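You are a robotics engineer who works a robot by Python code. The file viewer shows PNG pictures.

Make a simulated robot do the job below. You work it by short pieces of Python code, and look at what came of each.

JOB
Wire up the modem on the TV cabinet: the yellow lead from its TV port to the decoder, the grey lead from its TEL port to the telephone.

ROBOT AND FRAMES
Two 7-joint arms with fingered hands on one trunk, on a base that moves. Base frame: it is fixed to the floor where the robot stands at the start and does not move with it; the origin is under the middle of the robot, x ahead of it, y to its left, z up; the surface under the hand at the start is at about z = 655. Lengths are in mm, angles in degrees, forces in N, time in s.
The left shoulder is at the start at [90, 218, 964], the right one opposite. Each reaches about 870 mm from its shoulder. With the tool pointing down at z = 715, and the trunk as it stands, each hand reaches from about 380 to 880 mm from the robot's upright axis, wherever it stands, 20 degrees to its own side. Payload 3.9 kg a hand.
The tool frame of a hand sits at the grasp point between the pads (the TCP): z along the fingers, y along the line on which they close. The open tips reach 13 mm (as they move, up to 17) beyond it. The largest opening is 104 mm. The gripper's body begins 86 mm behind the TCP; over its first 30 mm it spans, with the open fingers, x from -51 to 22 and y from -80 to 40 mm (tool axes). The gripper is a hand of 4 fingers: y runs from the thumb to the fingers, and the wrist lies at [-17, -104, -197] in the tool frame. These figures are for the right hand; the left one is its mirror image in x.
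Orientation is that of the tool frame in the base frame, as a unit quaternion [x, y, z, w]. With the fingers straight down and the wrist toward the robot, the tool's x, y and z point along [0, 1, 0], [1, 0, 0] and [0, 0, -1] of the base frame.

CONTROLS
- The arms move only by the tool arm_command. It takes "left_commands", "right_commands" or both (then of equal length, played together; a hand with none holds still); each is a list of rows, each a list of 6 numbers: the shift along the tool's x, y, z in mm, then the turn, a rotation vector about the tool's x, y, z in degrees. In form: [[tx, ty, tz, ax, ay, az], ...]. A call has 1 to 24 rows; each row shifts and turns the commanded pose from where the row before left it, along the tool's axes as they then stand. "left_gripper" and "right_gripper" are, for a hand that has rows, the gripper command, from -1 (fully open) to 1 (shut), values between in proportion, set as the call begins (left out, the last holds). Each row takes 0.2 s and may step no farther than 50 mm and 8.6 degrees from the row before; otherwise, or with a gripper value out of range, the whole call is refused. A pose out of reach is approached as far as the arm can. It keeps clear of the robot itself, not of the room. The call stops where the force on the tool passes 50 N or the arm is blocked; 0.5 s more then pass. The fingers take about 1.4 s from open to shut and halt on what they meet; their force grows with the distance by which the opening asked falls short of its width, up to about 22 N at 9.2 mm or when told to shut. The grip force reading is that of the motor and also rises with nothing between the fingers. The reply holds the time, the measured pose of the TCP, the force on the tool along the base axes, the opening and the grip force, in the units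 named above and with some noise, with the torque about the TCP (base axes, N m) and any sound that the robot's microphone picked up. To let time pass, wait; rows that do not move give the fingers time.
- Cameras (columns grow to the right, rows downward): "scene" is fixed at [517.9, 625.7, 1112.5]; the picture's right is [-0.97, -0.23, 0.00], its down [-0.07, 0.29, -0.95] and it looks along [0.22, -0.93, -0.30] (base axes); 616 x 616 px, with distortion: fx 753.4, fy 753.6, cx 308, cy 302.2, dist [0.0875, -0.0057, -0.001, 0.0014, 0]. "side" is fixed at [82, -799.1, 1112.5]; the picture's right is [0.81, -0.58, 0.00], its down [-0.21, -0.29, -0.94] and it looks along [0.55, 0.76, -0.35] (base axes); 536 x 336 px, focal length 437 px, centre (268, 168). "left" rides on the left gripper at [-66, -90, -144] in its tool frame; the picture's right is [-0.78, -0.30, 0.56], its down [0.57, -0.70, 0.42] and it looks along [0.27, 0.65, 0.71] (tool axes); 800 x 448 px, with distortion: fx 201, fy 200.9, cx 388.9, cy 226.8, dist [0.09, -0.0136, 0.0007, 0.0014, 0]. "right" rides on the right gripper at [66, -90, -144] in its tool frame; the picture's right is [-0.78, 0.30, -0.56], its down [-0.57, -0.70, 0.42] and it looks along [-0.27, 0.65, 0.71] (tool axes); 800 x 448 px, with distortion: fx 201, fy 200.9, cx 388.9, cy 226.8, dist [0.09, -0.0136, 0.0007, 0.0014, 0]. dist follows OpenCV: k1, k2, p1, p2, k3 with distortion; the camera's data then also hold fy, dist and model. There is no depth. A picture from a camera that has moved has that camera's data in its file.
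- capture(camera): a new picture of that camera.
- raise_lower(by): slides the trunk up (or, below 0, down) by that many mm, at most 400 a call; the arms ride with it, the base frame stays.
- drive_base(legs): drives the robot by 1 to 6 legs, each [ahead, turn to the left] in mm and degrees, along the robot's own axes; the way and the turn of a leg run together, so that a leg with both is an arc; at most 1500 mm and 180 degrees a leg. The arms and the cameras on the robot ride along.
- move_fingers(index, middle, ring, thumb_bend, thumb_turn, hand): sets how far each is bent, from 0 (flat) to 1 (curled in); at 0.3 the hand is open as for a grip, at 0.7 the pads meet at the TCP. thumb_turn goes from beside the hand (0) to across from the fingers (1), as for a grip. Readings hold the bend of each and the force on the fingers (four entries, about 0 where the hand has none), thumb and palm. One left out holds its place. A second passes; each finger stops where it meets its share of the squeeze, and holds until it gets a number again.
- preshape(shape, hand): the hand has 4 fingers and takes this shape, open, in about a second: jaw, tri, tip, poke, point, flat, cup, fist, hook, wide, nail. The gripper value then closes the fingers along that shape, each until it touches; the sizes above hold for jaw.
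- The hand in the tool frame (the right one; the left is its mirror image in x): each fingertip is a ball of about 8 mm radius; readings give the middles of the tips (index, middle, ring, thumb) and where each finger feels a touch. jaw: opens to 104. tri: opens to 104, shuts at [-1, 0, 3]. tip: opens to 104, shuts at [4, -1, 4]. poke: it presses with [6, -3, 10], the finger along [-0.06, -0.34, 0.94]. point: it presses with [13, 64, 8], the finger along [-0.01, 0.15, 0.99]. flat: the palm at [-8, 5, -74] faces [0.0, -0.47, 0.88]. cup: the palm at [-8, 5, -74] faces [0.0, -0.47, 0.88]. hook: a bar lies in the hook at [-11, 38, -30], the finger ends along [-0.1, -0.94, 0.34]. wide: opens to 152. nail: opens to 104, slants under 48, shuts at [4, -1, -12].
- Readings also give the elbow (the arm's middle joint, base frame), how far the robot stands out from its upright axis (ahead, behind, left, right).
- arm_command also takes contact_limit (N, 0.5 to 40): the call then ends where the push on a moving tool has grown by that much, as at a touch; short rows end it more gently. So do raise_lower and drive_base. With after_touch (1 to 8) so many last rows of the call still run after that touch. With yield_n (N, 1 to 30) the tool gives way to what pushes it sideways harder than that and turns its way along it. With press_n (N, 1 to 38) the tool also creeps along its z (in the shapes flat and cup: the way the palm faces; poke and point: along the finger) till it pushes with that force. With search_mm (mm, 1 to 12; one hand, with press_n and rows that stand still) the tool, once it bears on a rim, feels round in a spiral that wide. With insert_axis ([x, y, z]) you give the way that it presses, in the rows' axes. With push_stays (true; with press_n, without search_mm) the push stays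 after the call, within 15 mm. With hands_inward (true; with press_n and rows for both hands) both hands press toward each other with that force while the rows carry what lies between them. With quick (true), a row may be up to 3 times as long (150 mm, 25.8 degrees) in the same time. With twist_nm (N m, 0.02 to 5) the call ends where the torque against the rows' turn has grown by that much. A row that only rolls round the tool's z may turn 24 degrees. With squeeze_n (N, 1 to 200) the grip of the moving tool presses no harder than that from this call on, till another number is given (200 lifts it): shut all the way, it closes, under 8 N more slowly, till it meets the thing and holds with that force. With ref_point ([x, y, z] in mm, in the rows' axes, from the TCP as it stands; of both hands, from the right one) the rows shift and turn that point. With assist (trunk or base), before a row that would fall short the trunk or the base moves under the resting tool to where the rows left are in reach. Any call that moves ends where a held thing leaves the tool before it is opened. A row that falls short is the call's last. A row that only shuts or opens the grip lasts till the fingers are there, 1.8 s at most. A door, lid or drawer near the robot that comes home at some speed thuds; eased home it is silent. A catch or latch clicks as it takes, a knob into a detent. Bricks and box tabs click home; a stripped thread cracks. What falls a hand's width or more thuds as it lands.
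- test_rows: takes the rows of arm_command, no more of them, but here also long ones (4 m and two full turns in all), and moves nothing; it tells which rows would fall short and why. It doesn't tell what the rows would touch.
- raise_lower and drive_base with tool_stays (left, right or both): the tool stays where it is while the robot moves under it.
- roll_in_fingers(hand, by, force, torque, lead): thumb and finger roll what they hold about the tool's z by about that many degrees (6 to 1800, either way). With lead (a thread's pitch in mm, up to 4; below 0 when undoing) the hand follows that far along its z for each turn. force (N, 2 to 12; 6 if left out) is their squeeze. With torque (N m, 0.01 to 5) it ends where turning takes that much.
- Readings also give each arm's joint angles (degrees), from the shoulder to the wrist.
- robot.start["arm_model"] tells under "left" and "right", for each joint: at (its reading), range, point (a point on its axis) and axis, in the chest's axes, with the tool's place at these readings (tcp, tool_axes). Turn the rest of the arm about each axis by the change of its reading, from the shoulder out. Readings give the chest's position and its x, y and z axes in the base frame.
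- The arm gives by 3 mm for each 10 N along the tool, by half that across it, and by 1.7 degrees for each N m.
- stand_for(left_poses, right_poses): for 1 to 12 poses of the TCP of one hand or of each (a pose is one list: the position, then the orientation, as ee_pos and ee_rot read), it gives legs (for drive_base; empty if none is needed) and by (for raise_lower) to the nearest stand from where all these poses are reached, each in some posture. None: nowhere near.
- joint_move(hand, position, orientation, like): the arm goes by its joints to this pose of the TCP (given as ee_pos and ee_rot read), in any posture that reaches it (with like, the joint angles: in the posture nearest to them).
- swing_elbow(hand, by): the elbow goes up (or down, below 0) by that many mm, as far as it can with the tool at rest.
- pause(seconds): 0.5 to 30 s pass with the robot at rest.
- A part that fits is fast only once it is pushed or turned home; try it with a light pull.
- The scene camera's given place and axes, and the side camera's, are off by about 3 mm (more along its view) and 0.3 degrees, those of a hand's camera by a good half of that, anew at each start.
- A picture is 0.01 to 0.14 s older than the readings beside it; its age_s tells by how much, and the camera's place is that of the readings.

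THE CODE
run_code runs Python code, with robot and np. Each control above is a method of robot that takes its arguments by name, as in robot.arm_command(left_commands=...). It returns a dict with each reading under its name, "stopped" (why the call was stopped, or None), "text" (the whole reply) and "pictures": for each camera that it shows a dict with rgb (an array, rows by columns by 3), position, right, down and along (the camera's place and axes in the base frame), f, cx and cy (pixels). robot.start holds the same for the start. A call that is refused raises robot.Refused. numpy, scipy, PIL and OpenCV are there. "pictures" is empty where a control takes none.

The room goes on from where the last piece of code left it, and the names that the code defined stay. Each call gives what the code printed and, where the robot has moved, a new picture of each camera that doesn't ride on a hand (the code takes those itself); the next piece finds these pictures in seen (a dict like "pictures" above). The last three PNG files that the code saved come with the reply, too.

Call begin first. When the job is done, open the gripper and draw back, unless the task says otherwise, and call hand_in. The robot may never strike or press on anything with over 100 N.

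Request:
begin()

```text
The code runs in /workdir/runs/start0.
clock: 0.0
left_ee_pos: [593.1, 64.1, 1025.1]
left_ee_rot: [0.707, 0.707, 0.0, 0.0]
left_force: [0.8, -0.2, 0.8]
left_torque: [-0.03, -0.02, 0.02]
left_opening: 103.8
left_grip_force: 0.1
left_shape: jaw
left_bend: [0.3, 0.3, 0.3, 0.3, 0.98]
left_finger forces: [0.0, 0.0, 0.0, 0.0, 0.1, 0.0]
left_fingertips: [[-11.7, 59.5, 3.4], [11.3, 59.5, 3.5], [35.0, 59.8, -0.3], [0.1, -59.2, 1.3]]
left_joint angles: [81.2, 35.9, -31.1, 99.2, 53.6, -115.2, 56.7]
left_elbow: [369.9, 297.7, 969.3]
right_ee_pos: [444.0, -417.5, 1025.4]
right_ee_rot: [0.707, 0.707, -0.001, 0.0]
right_force: [0.7, -0.6, -0.1]
right_torque: [0.03, 0.0, -0.04]
right_opening: 103.7
right_grip_force: 0.0
right_shape: jaw
right_bend: [0.3, 0.3, 0.3, 0.3, 0.98]
right_finger forces: [0.0, 0.1, 0.0, 0.1, 0.1, 0.0]
right_fingertips: [[11.5, 59.2, 2.4], [-11.3, 60.0, 4.1], [-34.2, 58.7, 0.3], [0.2, -60.2, 0.4]]
right_joint angles: [36.5, 146.7, -36.7, 101.0, -33.1, 58.1, 165.5]
right_elbow: [0.0, -400.1, 1165.2]
trunk travel left (down, up): [-400.0, 540.0]
robot x, y, heading: [1.2, -4.3, 0.1]
stands out: [670.0, 235.0, 372.0, 538.0]
chest position: [0.0, -0.0, 946.7]
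chest axes: [[1.0, 0.0, -0.0001], [0.0, 1.0, 0.0001], [0.0001, -0.0001, 1.0]]
at 0 s; pictures: scene, side
```

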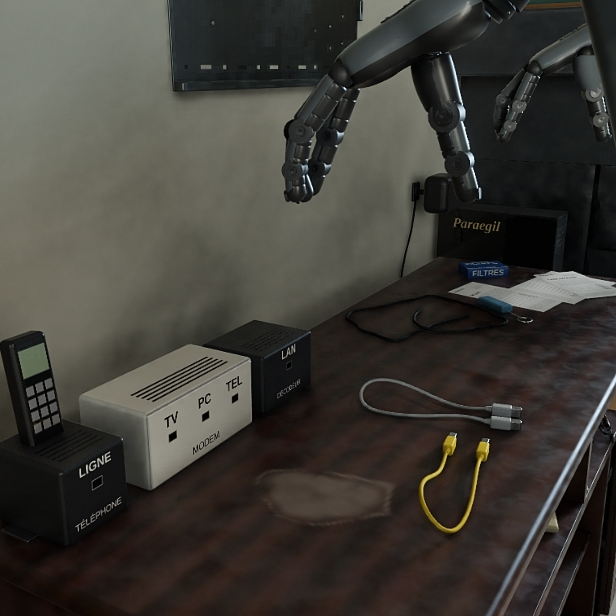

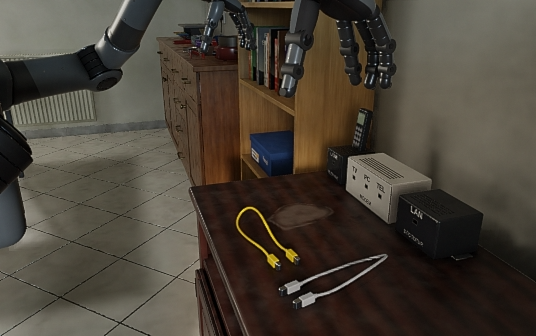

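```python
from PIL import Image
import json
print(robot.start.keys())
print(json.dumps(robot.start['arm_model'])[:3000])
def save(p,name,box=None,s=1):
    im=Image.fromarray(p['rgb'])
    if box: im=im.crop(box)
    if s!=1: im=im.resize((int(im.width*s),int(im.height*s)),Image.LANCZOS)
    im.save(name)
P={}
for c in ['left','right','scene','side']:
    r=robot.capture(camera=c)
    P[c]=r['pictures'][c]
    print(c,{k:v for k,v in P[c].items() if k!='rgb'})
save(P['left'],'l.png',s=2); save(P['right'],'r.png',s=2); save(P['scene'],'s.png',(0,300,616,616),3)
```

```text
dict_keys(['stopped', 'text', 'clock', 'left_ee_pos', 'left_ee_rot', 'left_force', 'left_torque', 'left_opening', 'left_grip_force', 'left_shape', 'left_bend', 'left_finger forces', 'left_fingertips', 'left_joint angles', 'left_elbow', 'right_ee_pos', 'right_ee_rot', 'right_force', 'right_torque', 'right_opening', 'right_grip_force', 'right_shape', 'right_bend', 'right_finger forces', 'right_fingertips', 'right_joint angles', 'right_elbow', 'trunk travel left (down, up)', 'robot x, y, heading', 'stands out', 'chest position', 'chest axes', 'pictures', 'arm_model'])
{"left": {"at": [81.19, 35.91, -31.07, 99.19, 53.6, -115.17, 56.68], "range": [[-66.0, 170.0], [-23.0, 147.0], [-147.0, 147.0], [2.0, 144.0], [-164.0, 164.0], [-115.0, 115.0], [-172.0, 172.0]], "point": [[69.9, 153.6, 0.1], [90.2, 218.0, 16.7], [171.4, 248.3, 12.9], [369.6, 297.9, 23.2], [413.9, 222.4, 94.6], [487.8, 80.9, 273.6], [520.9, 80.9, 229.7]], "axis": [[0.0, -0.9554, -0.2954], [0.153, -0.2919, 0.9441], [-0.9359, -0.3495, 0.0436], [0.1928, -0.612, -0.767], [-0.1415, 0.7562, -0.6389], [-0.6672, -0.5496, -0.5028], [-0.6018, -0.0002, 0.7987]], "slides": [false, false, false, false, false, false, false], "tcp": [592.2, 64.2, 77.1], "tool_axes":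 [[-0.0004, 1.0, -0.0001], [1.0, 0.0004, -0.0001], [-0.0001, -0.0001, -1.0]]}, "right": {"at": [36.53, 146.68, -36.73, 101.05, -33.06, 58.1, 165.47], "range": [[-66.0, 170.0], [-23.0, 147.0], [-147.0, 147.0], [2.0, 144.0], [-164.0, 164.0], [-115.0, 115.0], [-172.0, 172.0]], "point": [[69.9, -153.4, 0.1], [82.1, -221.8, 4.0], [49.2, -272.6, 66.1], [0.0, -401.2, 217.4], [100.4, -443.5, 247.6], [338.6, -433.3, 273.7], [371.7, -433.4, 229.8]], "axis": [[0.0, -0.9553, 0.2956], [-0.8034, -0.176, -0.5688], [-0.3786, -0.5862, 0.7162], [0.1123, 0.7391, 0.6642], [0.9742, -0.2134, 0.0728], [0.2008, 0.968, 0.1508], [0.602, -0.0005, -0.7985]], "slides": [false, false, false, false, false, false, false], "tcp": [443.1, -416.6, 77.2], "tool_axes": [[0.0004, 1.0, -0.0003], [1.0, -0.0004, 0.0002], [0.0002, -0.0003, -1.0]]}}
left {'position': array([ 502.9,   -2.3, 1166.8]), 'right': array([-0.2963, -0.7761, -0.5568]), 'down': array([-0.7024,  0.572 , -0.4236]), 'along': array([ 0.6473,  0.2656, -0.7145]), 'f': 201.0, 'cx': 388.9, 'cy': 226.8, 'fy': 200.9, 'dist': array([ 0.09  , -0.0136,  0.0007,  0.0014,  0.    ]), 'model': 'radial', 'age_s': 0.045}
right {'position': array([ 353.1, -349.6, 1167.8]), 'right': array([ 0.2958, -0.7755,  0.5578]), 'down': array([-0.7011, -0.5729, -0.4247]), 'along': array([ 0.6489, -0.2654, -0.7131]), 'f': 201.0, 'cx': 388.9, 'cy': 226.8, 'fy': 200.9, 'dist': array([ 0.09  , -0.0136,  0.0007,  0.0014,  0.    ]), 'model': 'radial', 'age_s': 0.039}
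scene {'position': array([ 517.9,  625.7, 1112.5]), 'right': array([-0.9739, -0.2271,  0.    ]), 'down': array([-0.0688,  0.295 , -0.953 ]), 'along': array([ 0.2164, -0.9281, -0.3029]), 'f': 753.4, 'cx': 308.0, 'cy': 302.2, 'fy': 753.6, 'dist': array([ 0.0875, -0.0057, -0.001 ,  0.0014,  0.    ]), 'model': 'radial', 'age_s': 0.089}
side {'position': array([  82. , -799.1, 1112.5]), 'right': array([ 0.8124, -0.583 ,  0.    ]), 'down': array([-0.2054, -0.2862, -0.9359]), 'along': array([ 0.5457,  0.7604, -0.3523]), 'f': 436.6, 'cx': 268.0, 'cy': 168.0, 'age_s': 0.109}
at 0 s; pictures: l.png, r.png, s.png
```

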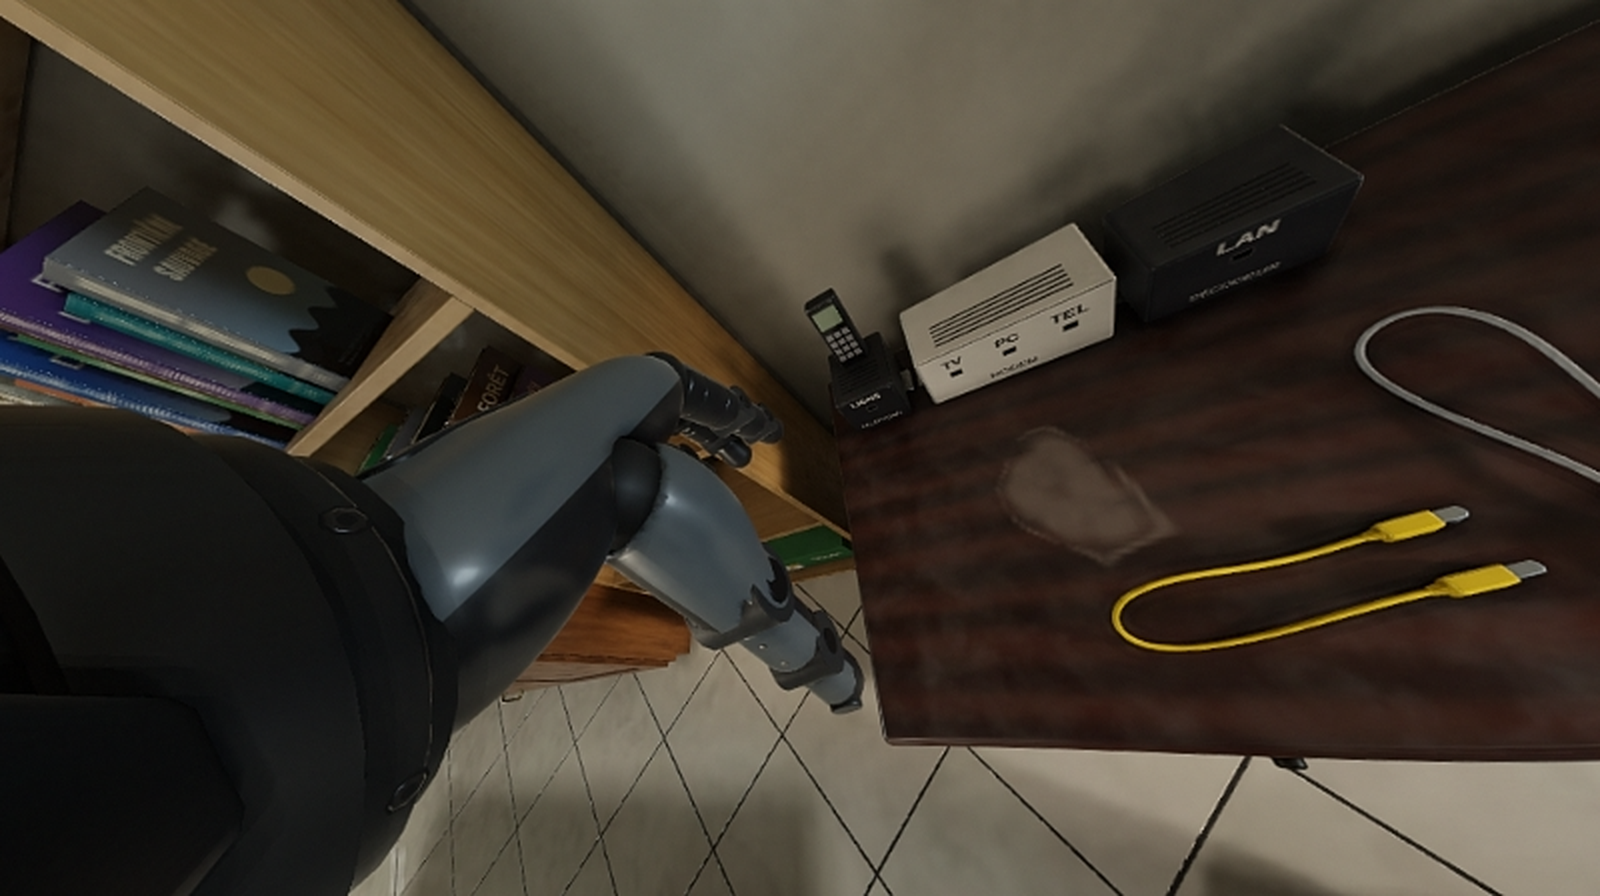

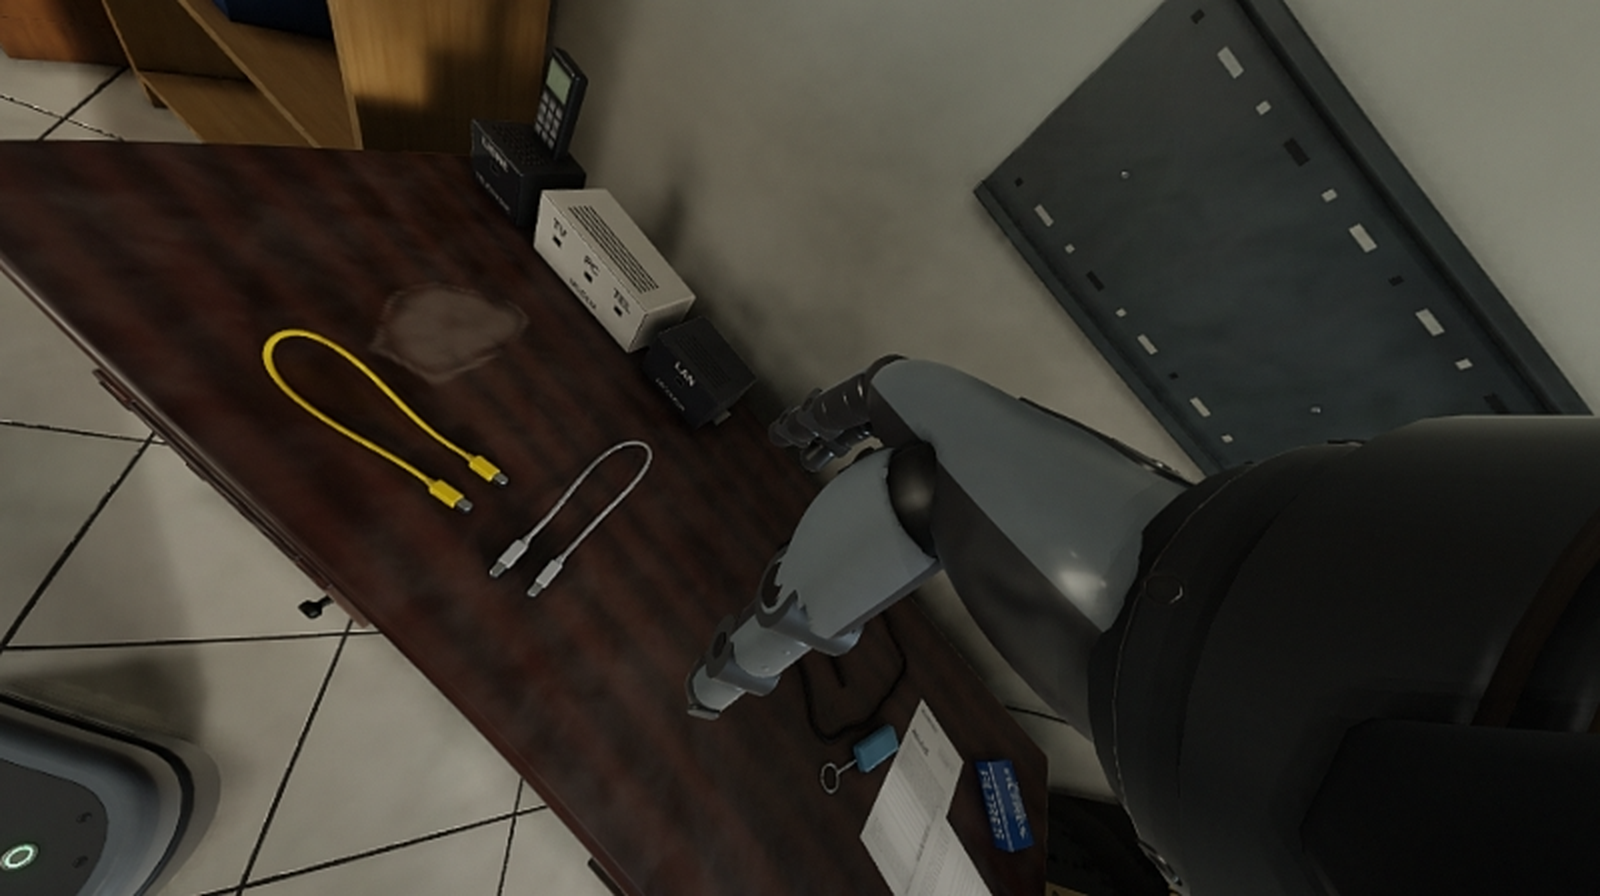

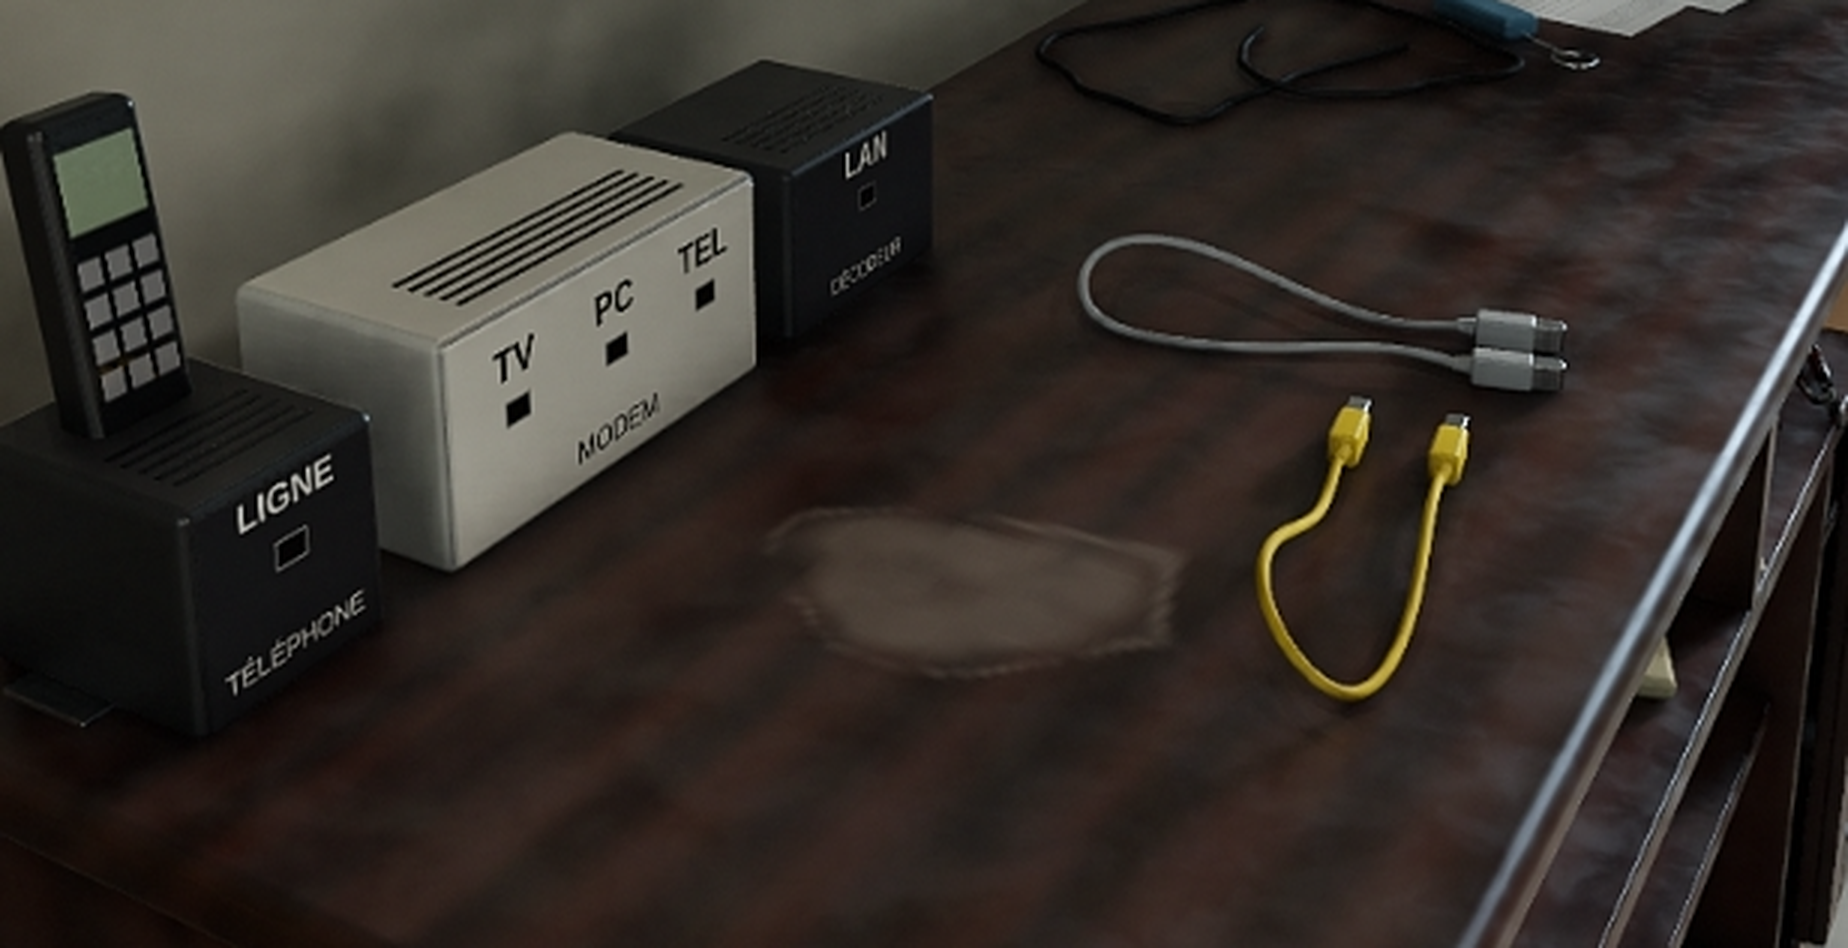

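```python
import cv2
from scipy.spatial.transform import Rotation as Rot
np.set_printoptions(precision=2,suppress=True,linewidth=160)
def Kd(p):
    K=np.array([[p['f'],0,p['cx']],[0,p.get('fy',p['f']),p['cy']],[0,0,1.]])
    d=np.array(p.get('dist',np.zeros(5)),float)
    return K,d
def Rc(p):
    M=np.array([p['right'],p['down'],p['along']],float).T
    U,_,V=np.linalg.svd(M); return U@V
def ray(p,uv):
    K,d=Kd(p)
    n=cv2.undistortPointsIter(np.array([[uv]],float),K,d,None,None,(3,100,1e-9))[0,0]
    v=Rc(p)@np.array([n[0],n[1],1.]); return np.array(p['position'],float),v/np.linalg.norm(v)
def proj(p,X):
    K,d=Kd(p); X=np.atleast_2d(np.array(X,float))
    Xc=(X-np.array(p['position']))@Rc(p)
    return cv2.projectPoints(Xc,np.zeros(3),np.zeros(3),K,d)[0][:,0]
def onz(p,uv,z):
    o,v=ray(p,uv); return o+v*(z-o[2])/v[2]
def tri(obs):
    A=np.zeros((3,3));b=np.zeros(3);R=[ray(p,uv) for p,uv in obs]
    for o,v in R:
        M=np.eye(3)-np.outer(v,v);A+=M;b+=M@o
    X=np.linalg.solve(A,b)
    return X,np.array([np.linalg.norm(np.cross(X-o,v)) for o,v in R])
S=lambda x,y:(x/3-.33,300+y/3-.33)
H=lambda x,y:(x/2-.25,y/2-.25)
pts={'LIGNE':[(292,548),(871,408),(494,168)],'TV':[(518,409),(956,372),(557,242)],'PC':[(617,348),(1009,351),(588,277)],'TEL':[(705,295),(1071,325),(618,311)],'LAN':[(867,196),(1242,254),(680,381)],
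'y1tip':[(1362,400),(1467,513),(505,481)],'y2tip':[(1458,418),(1545,567),(468,508)],'y1back':[(1344,455),(1378,533),(472,461)],'y2back':[(1444,472),(1446,587),(433,486)],
'modemTL':[(442,343),(917,366),(543,191)],'modemTR':[(753,175),(1115,277),(646,316)],'modemBL':[(452,572),(936,404),(534,246)],'modemBR':[(756,366),(1114,336),(628,352)]}
for k,(a,b,c) in pts.items():
    print(k,*tri([(P['scene'],S(*a)),(P['left'],H(*b)),(P['right'],H(*c))]))
for k,a,c in [('g1tip',(1565,374),(493,574)),('g1back',(1473,368),(524,543)),('g2tip',(1566,335),(532,594)),('g2back',(1477,328),(559,561))]:
    print(k,*tri([(P['scene'],S(*a)),(P['right'],H(*c))]))
save(P['side'],'sd.png',(200,100,536,336),5)
save(P['scene'],'s.png',(430,390,540,480),12)
```

```text
LIGNE [881.83  12.45 707.56] [2.82 2.67 1.54]
TV [847.45 -97.72 706.53] [2.65 3.86 1.68]
PC [ 828.85 -154.22  706.88] [2.62 3.12 1.14]
TEL [ 810.89 -211.49  706.83] [3.21 3.63 1.49]
LAN [ 772.32 -335.09  706.72] [3.96 3.64 1.54]
y1tip [ 536.89 -257.12  666.77] [3.11 2.8  1.88]
y2tip [ 497.39 -251.81  666.21] [2.94 3.78 2.03]
y1back [ 542.91 -219.69  660.13] [3.73 4.68 1.86]
y2back [ 503.22 -214.09  660.56] [3.39 4.46 1.91]
modemTL [859.53 -63.19 749.27] [2.43 2.39 1.25]
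modemTR [ 800.62 -249.57  746.42] [2.36 5.08 2.79]
modemBL [860.77 -61.09 656.81] [2.81 2.41 1.63]
modemBR [ 800.91 -248.25  657.  ] [3.49 2.77 2.02]
g1tip [ 453.49 -308.04  662.3 ] [2.54 2.54]
g1back [ 491.62 -310.63  659.41] [2.54 2.54]
g2tip [ 452.05 -348.72  662.01] [3. 3.]
g2back [ 490.61 -349.92  660.71] [3.21 3.21]
at 0 s; pictures: sd.png, s.png
```

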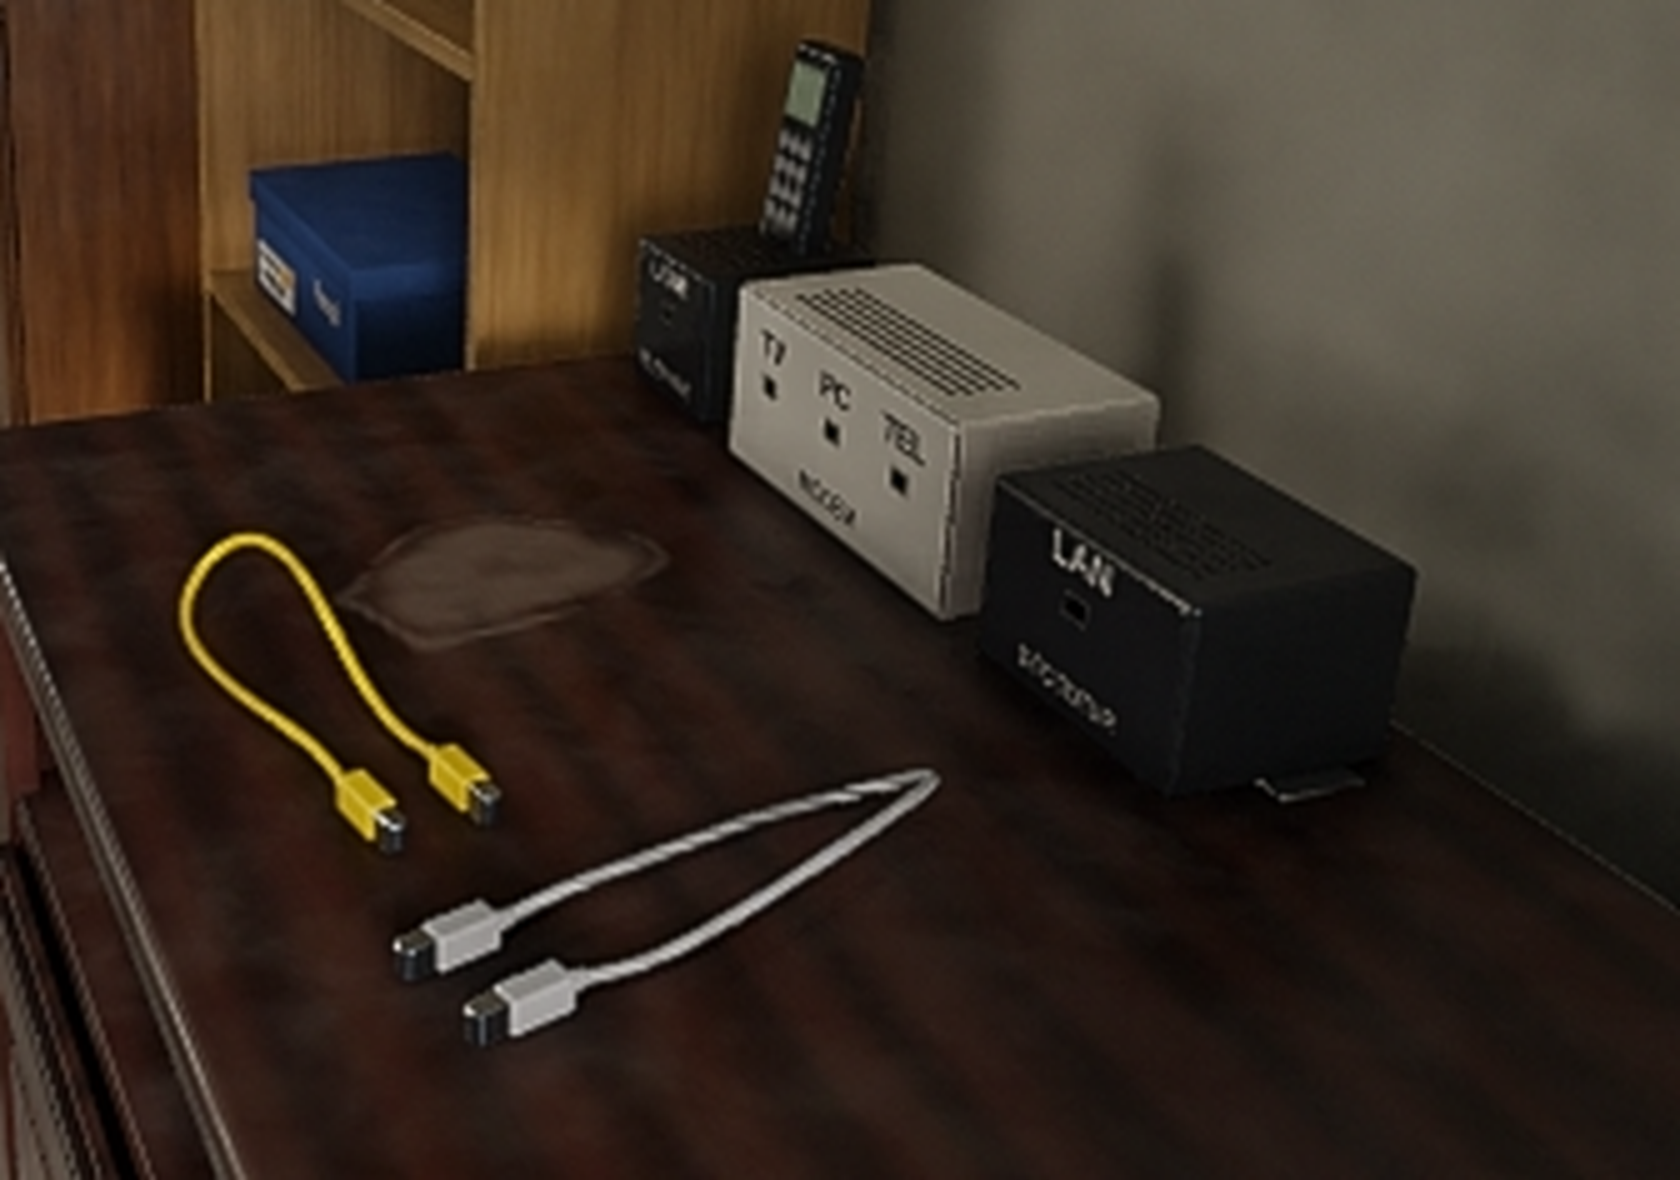

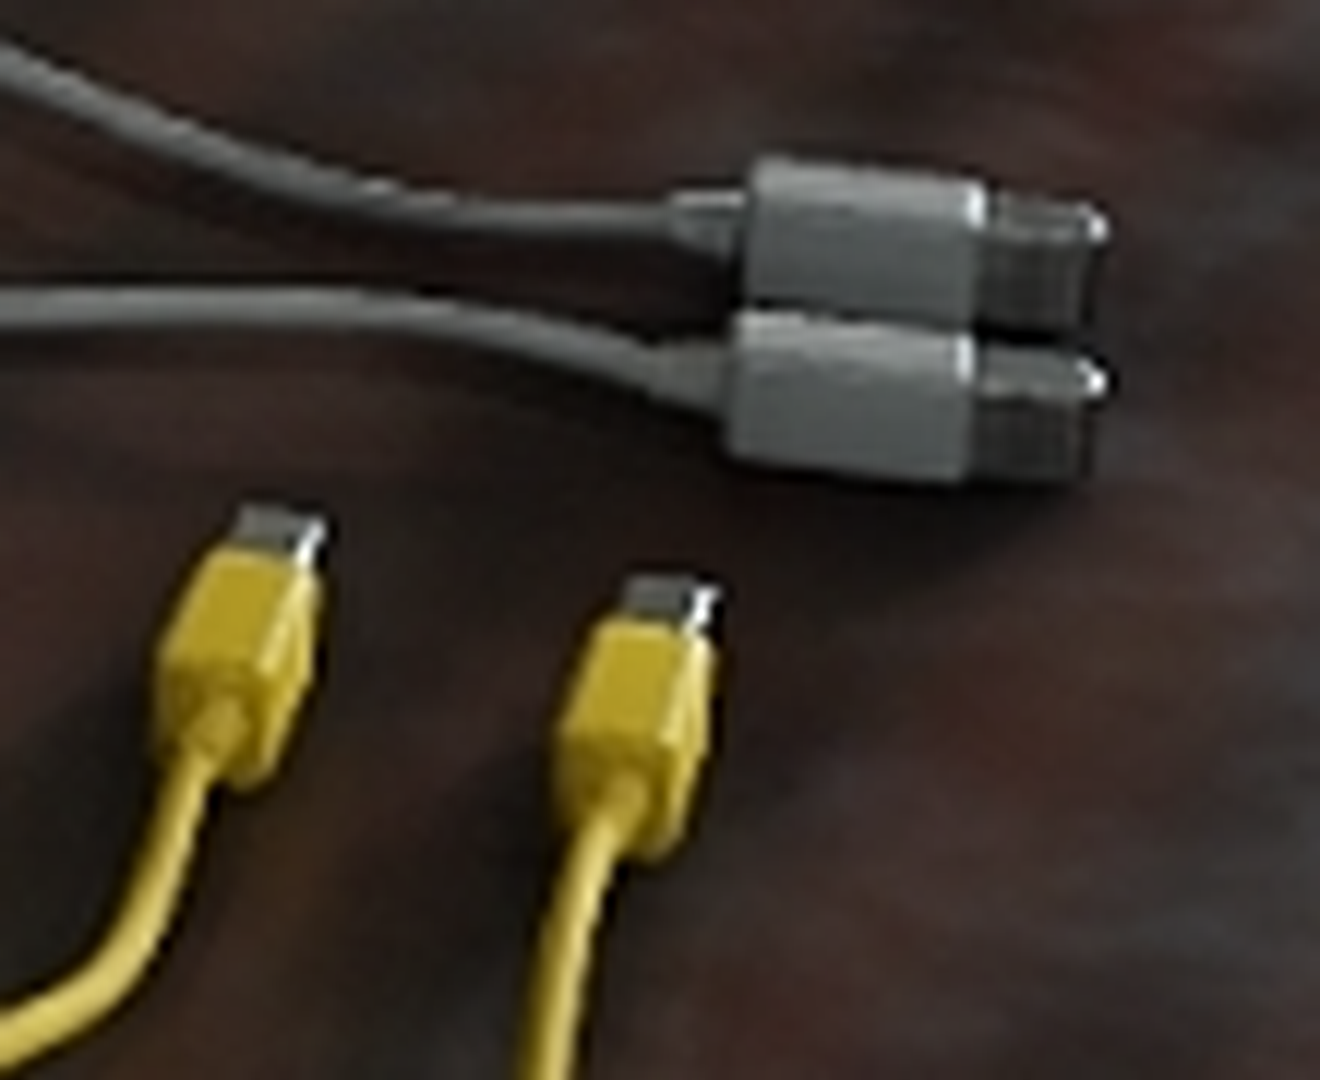

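```python
ST={'r':robot.start}
def upd(r):
    if 'right_ee_pos' in r: ST['r']=r
    return r
def pose(h):
    r=ST['r']; return np.array(r[h+'_ee_pos'],float),Rot.from_quat(r[h+'_ee_rot']).as_matrix()
CMD={}
def mkrows(p0,R0,p1,R1,step=40,astep=7,n=None):
    rv=Rot.from_matrix(R0.T@R1).as_rotvec()
    if n is None: n=int(max(1,np.ceil(np.linalg.norm(p1-p0)/step),np.ceil(np.degrees(np.linalg.norm(rv))/astep)))
    rows=[];R=R0.copy();dR=Rot.from_rotvec(rv/n).as_matrix()
    for i in range(n):
        rows.append([float(x) for x in list(R.T@((p1-p0)/n))+list(np.degrees(rv/n))]);R=R@dR
    return rows
def brief(r,h):
    print(h,'t',r['clock'],'pos',r[h+'_ee_pos'],'F',r[h+'_force'],'T',r[h+'_torque'],'open',r[h+'_opening'],'gf',r[h+'_grip_force'],'stop',r['stopped'])
def goto(h,p,R=None,step=40,astep=7,grip=None,v=True,**kw):
    p0,R0=pose(h)
    if R is None:R=R0
    rows=mkrows(p0,R0,np.array(p,float),R,step,astep)
    for i in range(0,len(rows),24):
        a={h+'_commands':rows[i:i+24]}
        if grip is not None:a[h+'_gripper']=grip
        r=upd(robot.arm_command(**a,**kw))
        if r['stopped']:break
    if v:brief(r,h)
    return r
def test(h,p,R):
    p0,R0=pose(h)
    rows=mkrows(p0,R0,np.array(p,float),R,n=12)
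    r=robot.test_rows(**{h+'_commands':rows}); print(r['text']);return r
def cap(c):
    r=robot.capture(camera=c);upd(r);return r['pictures'][c]
RD=np.array([[0,1,0],[1,0,0],[0,0,-1.]]).T
def Rz(a):return Rot.from_euler('z',a,degrees=True).as_matrix()
def Rx(a):return Rot.from_euler('x',a,degrees=True).as_matrix()
def Ry(a):return Rot.from_euler('y',a,degrees=True).as_matrix()
def Rax(ax,a):
    ax=np.array(ax,float);return Rot.from_rotvec(ax/np.linalg.norm(ax)*np.radians(a)).as_matrix()
def zoom(p,X,name,w=60,s=10,h=None):
    u,v=proj(p,X)[0];h=h or w
    box=(int(u-w),int(v-h),int(u-w)+2*w,int(v-h)+2*h);save(p,name,box,s);print(name,'box',box,'s',s);return box
test('right',[520,-370,730],RD)
r=goto('right',[520,-370,730],RD)
print(r['text'])
A1=cap('right');save(A1,'r.png',s=2);zoom(A1,[490,-285,660],'z.png',90,7)
```

```text
every row is in reach
right fingertips at the last pose, as now bent (base frame): [[579.0, -357.0, 726.0], [580.0, -380.0, 725.0], [579.0, -404.0, 729.0], [460.0, -369.0, 728.0]]
right t 2.1 pos [519.1, -369.0, 729.1] F [0.3, 0.4, 0.0] T [0.0, 0.02, -0.01] open 103.6 gf 0.0 stop None
clock: 2.1
left_ee_pos: [593.3, 64.1, 1024.9]
left_ee_rot: [0.707, 0.707, 0.0, 0.0]
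left_force: [0.1, -0.3, -0.1]
left_torque: [0.0, -0.01, -0.02]
left_opening: 103.8
left_grip_force: 0.0
left_shape: jaw
left_bend: [0.3, 0.3, 0.3, 0.3, 0.98]
left_finger forces: [0.0, 0.0, 0.1, 0.0, 0.1, 0.1]
left_fingertips: [[-11.7, 59.5, 3.4], [11.3, 59.5, 3.5], [35.0, 59.8, -0.3], [0.1, -59.2, 1.3]]
left_joint angles: [81.1, 35.9, -31.1, 99.2, 53.6, -115.1, 56.7]
left_elbow: [369.9, 297.7, 969.3]
right_ee_pos: [519.1, -369.0, 729.1]
right_ee_rot: [0.708, 0.706, -0.001, -0.001]
right_force: [0.3, 0.4, 0.0]
right_torque: [0.0, 0.02, -0.01]
right_opening: 103.6
right_grip_force: 0.0
right_shape: jaw
right_bend: [0.3, 0.3, 0.3, 0.3, 0.98]
right_finger forces: [0.0, 0.0, 0.1, 0.0, 0.0, 0.0]
right_fingertips: [[11.5, 59.2, 2.4], [-11.3, 60.0, 4.1], [-34.3, 59.3, -0.2], [0.2, -60.2, 0.4]]
right_joint angles: [-24.0, 141.9, -12.1, 111.1, -27.8, 6.7, 164.2]
right_elbow: [152.9, -413.2, 1149.8]
right joints allow a turn about the tool's z of: [0.0, -90.0]
trunk travel left (down, up): [-400.0, 540.0]
robot x, y, heading: [1.2, -4.3, 0.1]
stands out: [670.0, 235.0, 372.0, 501.0]
chest position: [0.1, -0.0, 947.1]
chest axes: [[1.0, 0.0001, -0.0002], [-0.0001, 1.0, 0.0001], [0.0002, -0.0001, 1.0]]
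z.png box (174, 178, 354, 358) s 7
at 2 s; pictures: scene, side, r.png, z.png
```

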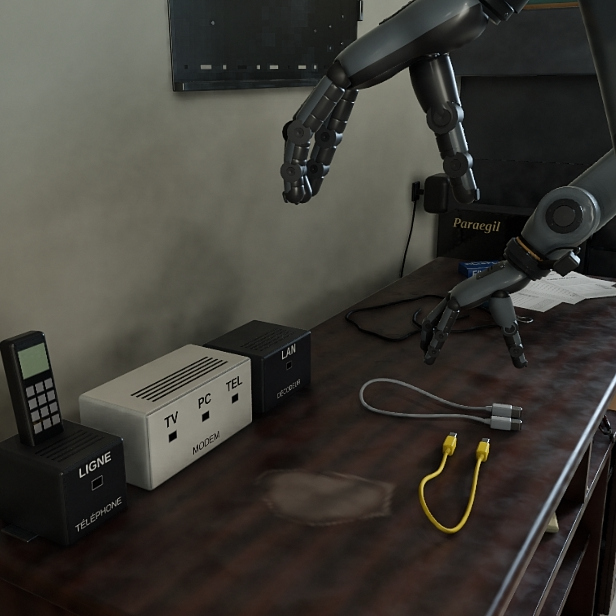

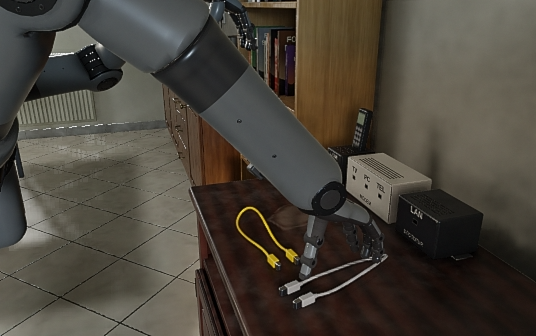

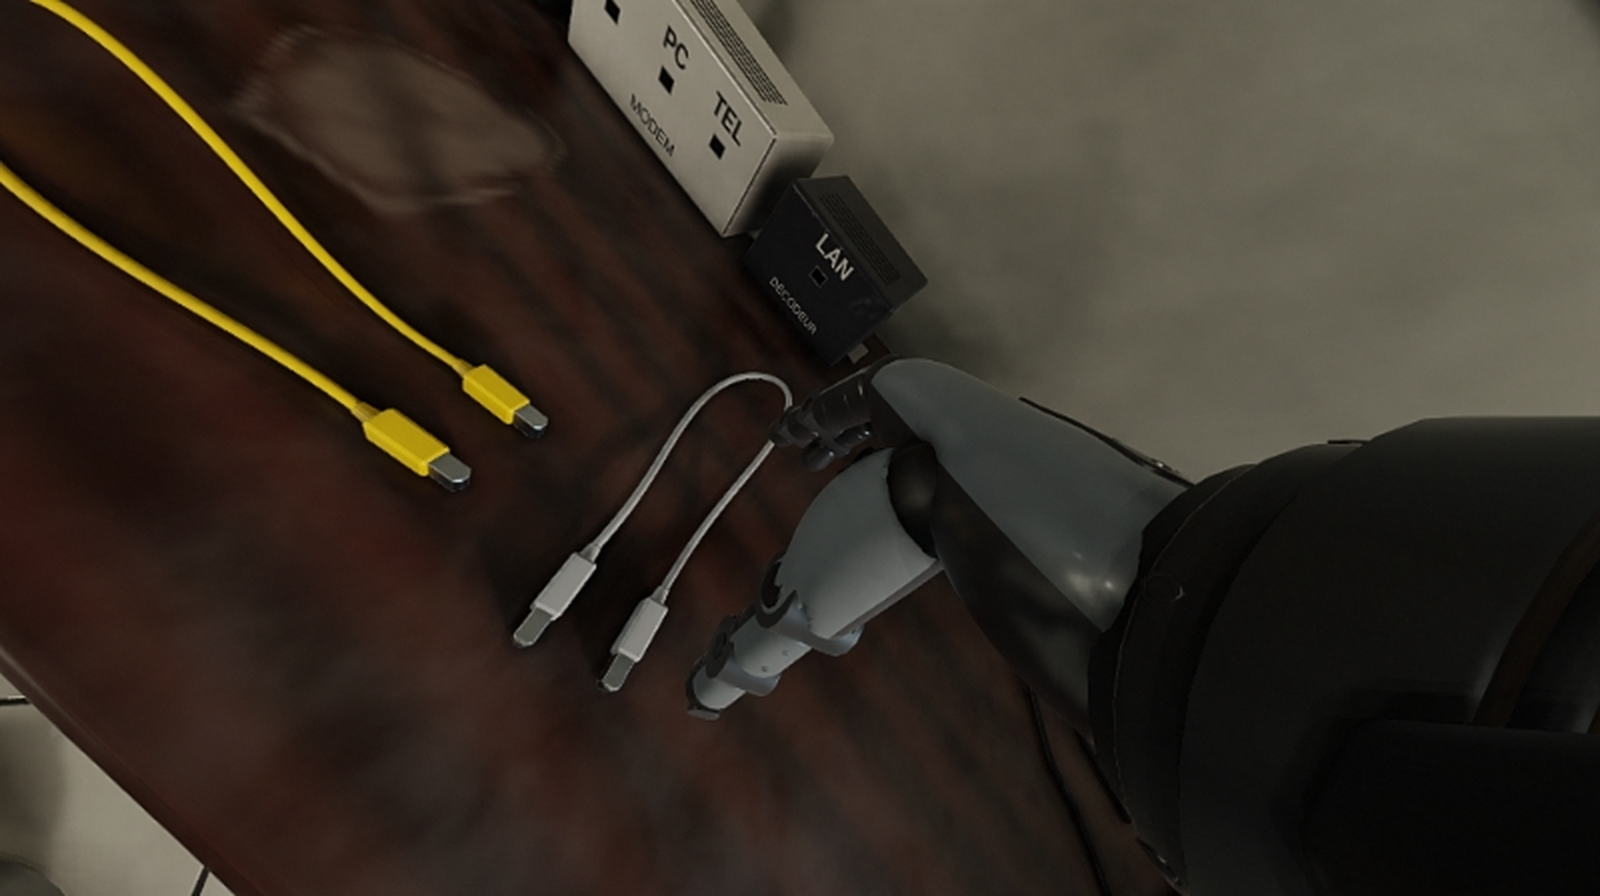

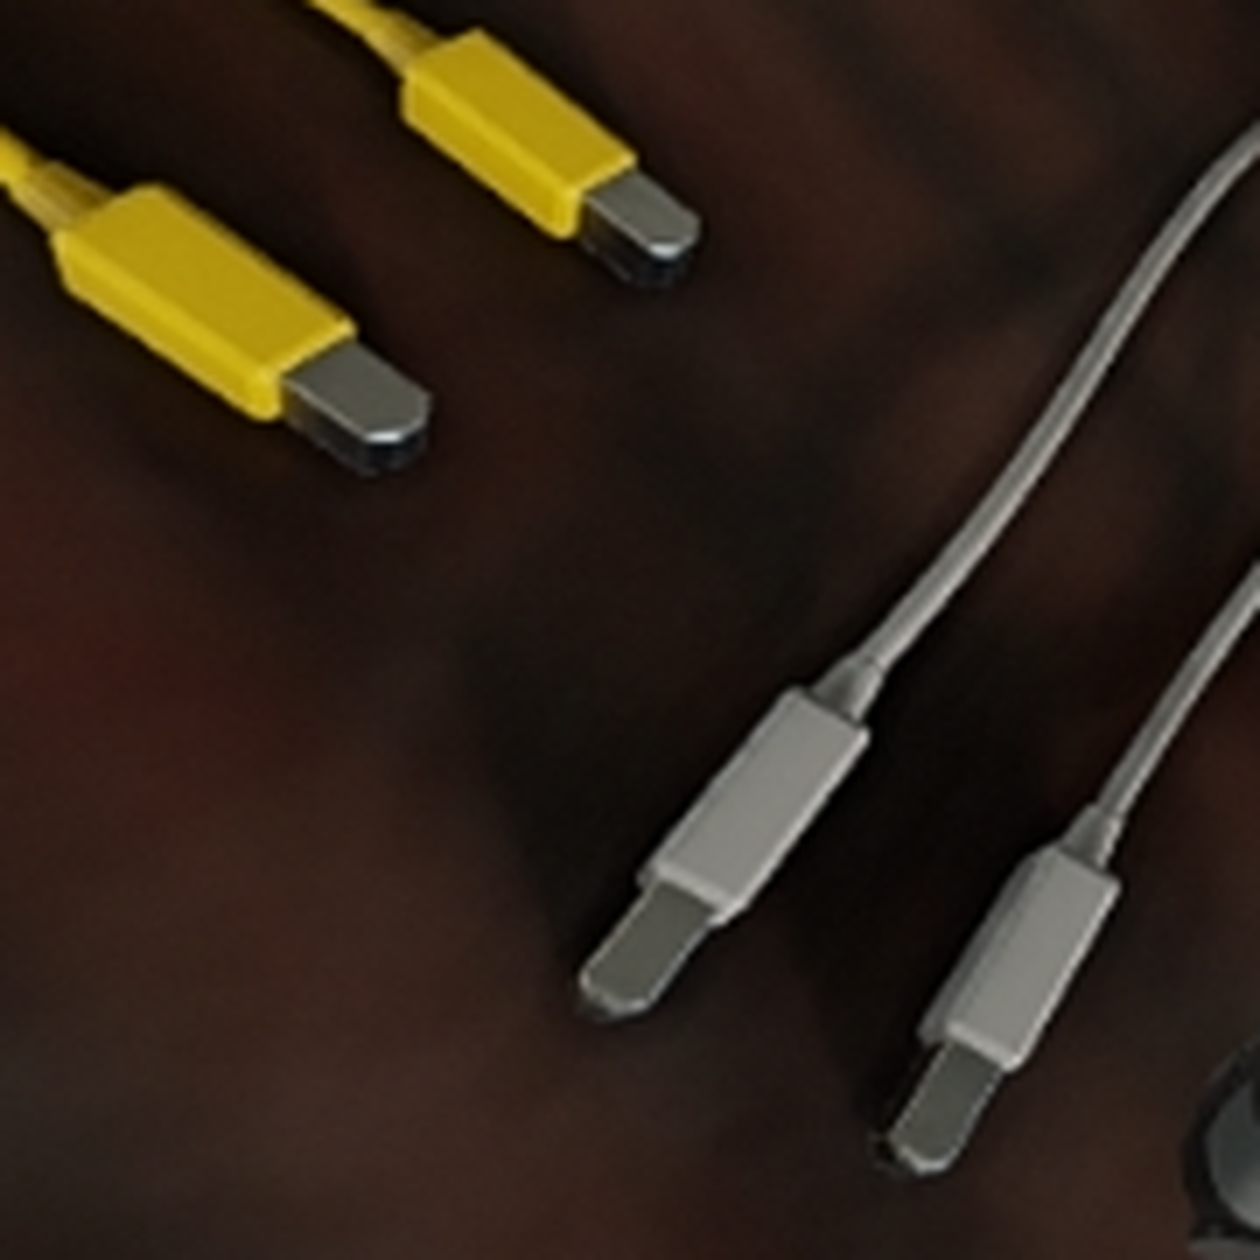

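```python
def Z(box,s): return lambda x,y:(box[0]+(x+.5)/s-.5,box[1]+(y+.5)/s-.5)
z=Z((174,178),7)
for nm,c in [('y2 top',[(52,232),(160,183),(357,325),(265,380)]),('y2 nose',[(283,378),(357,337),(430,395),(428,425),(395,442),(360,440)]),('y1 top',[(402,75),(482,28),(637,160),(570,205)]),('g1',[(792,688),(870,735),(728,922),(655,875)]),('g1nose',[(660,880),(712,910),(650,1005),(580,975)])]:
    X=np.array([onz(A1,z(*q),669) for q in c]);print(nm,X[:,:2].tolist().__repr__()[:0],X[:,:2].ravel(),np.linalg.norm(np.roll(X,-1,0)-X,axis=1))
r=goto('right',[600,-330,790],RD)
r=goto('right',[700,-290,760],RD)
A2=cap('right');save(A2,'r.png',s=2);zoom(A2,[811,-211,707],'z.png',60,10)
```

```text
y2 top  [ 497.13 -213.2   507.48 -214.94  503.9  -239.2   493.58 -237.7 ] [10.5  24.52 10.43 24.76]
y2 nose  [ 494.67 -238.69  502.66 -240.2   500.73 -250.14  497.55 -252.45  494.11 -251.46  492.52 -248.84] [ 8.13 10.12  3.93  3.58  3.06 10.37]
y1 top  [ 534.79 -219.85  546.88 -220.69  542.25 -245.24  531.24 -244.09] [12.12 24.98 11.07 24.5 ]
g1  [ 490.3  -304.02  489.74 -315.41  464.66 -314.15  465.74 -304.34] [11.4  25.11  9.87 24.56]
g1nose  [ 465.51 -305.12  465.05 -311.86  454.58 -312.35  454.47 -304.37] [ 6.76 10.48  7.98 11.06]
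right t 6.1 pos [599.2, -330.4, 789.3] F [0.2, -0.5, 0.1] T [-0.01, 0.03, 0.03] open 103.7 gf 0.1 stop None
right t 7.7 pos [636.4, -318.1, 780.7] F [-0.5, 0.2, -0.1] T [0.03, 0.02, 0.0] open 103.7 gf 0.0 stop stopped in row 3 (right hand): the arm was blocked; the commanded pose is now the measured one
z.png box (285, 97, 405, 217) s 10
at 8 s; pictures: scene, side, r.png, z.png
```

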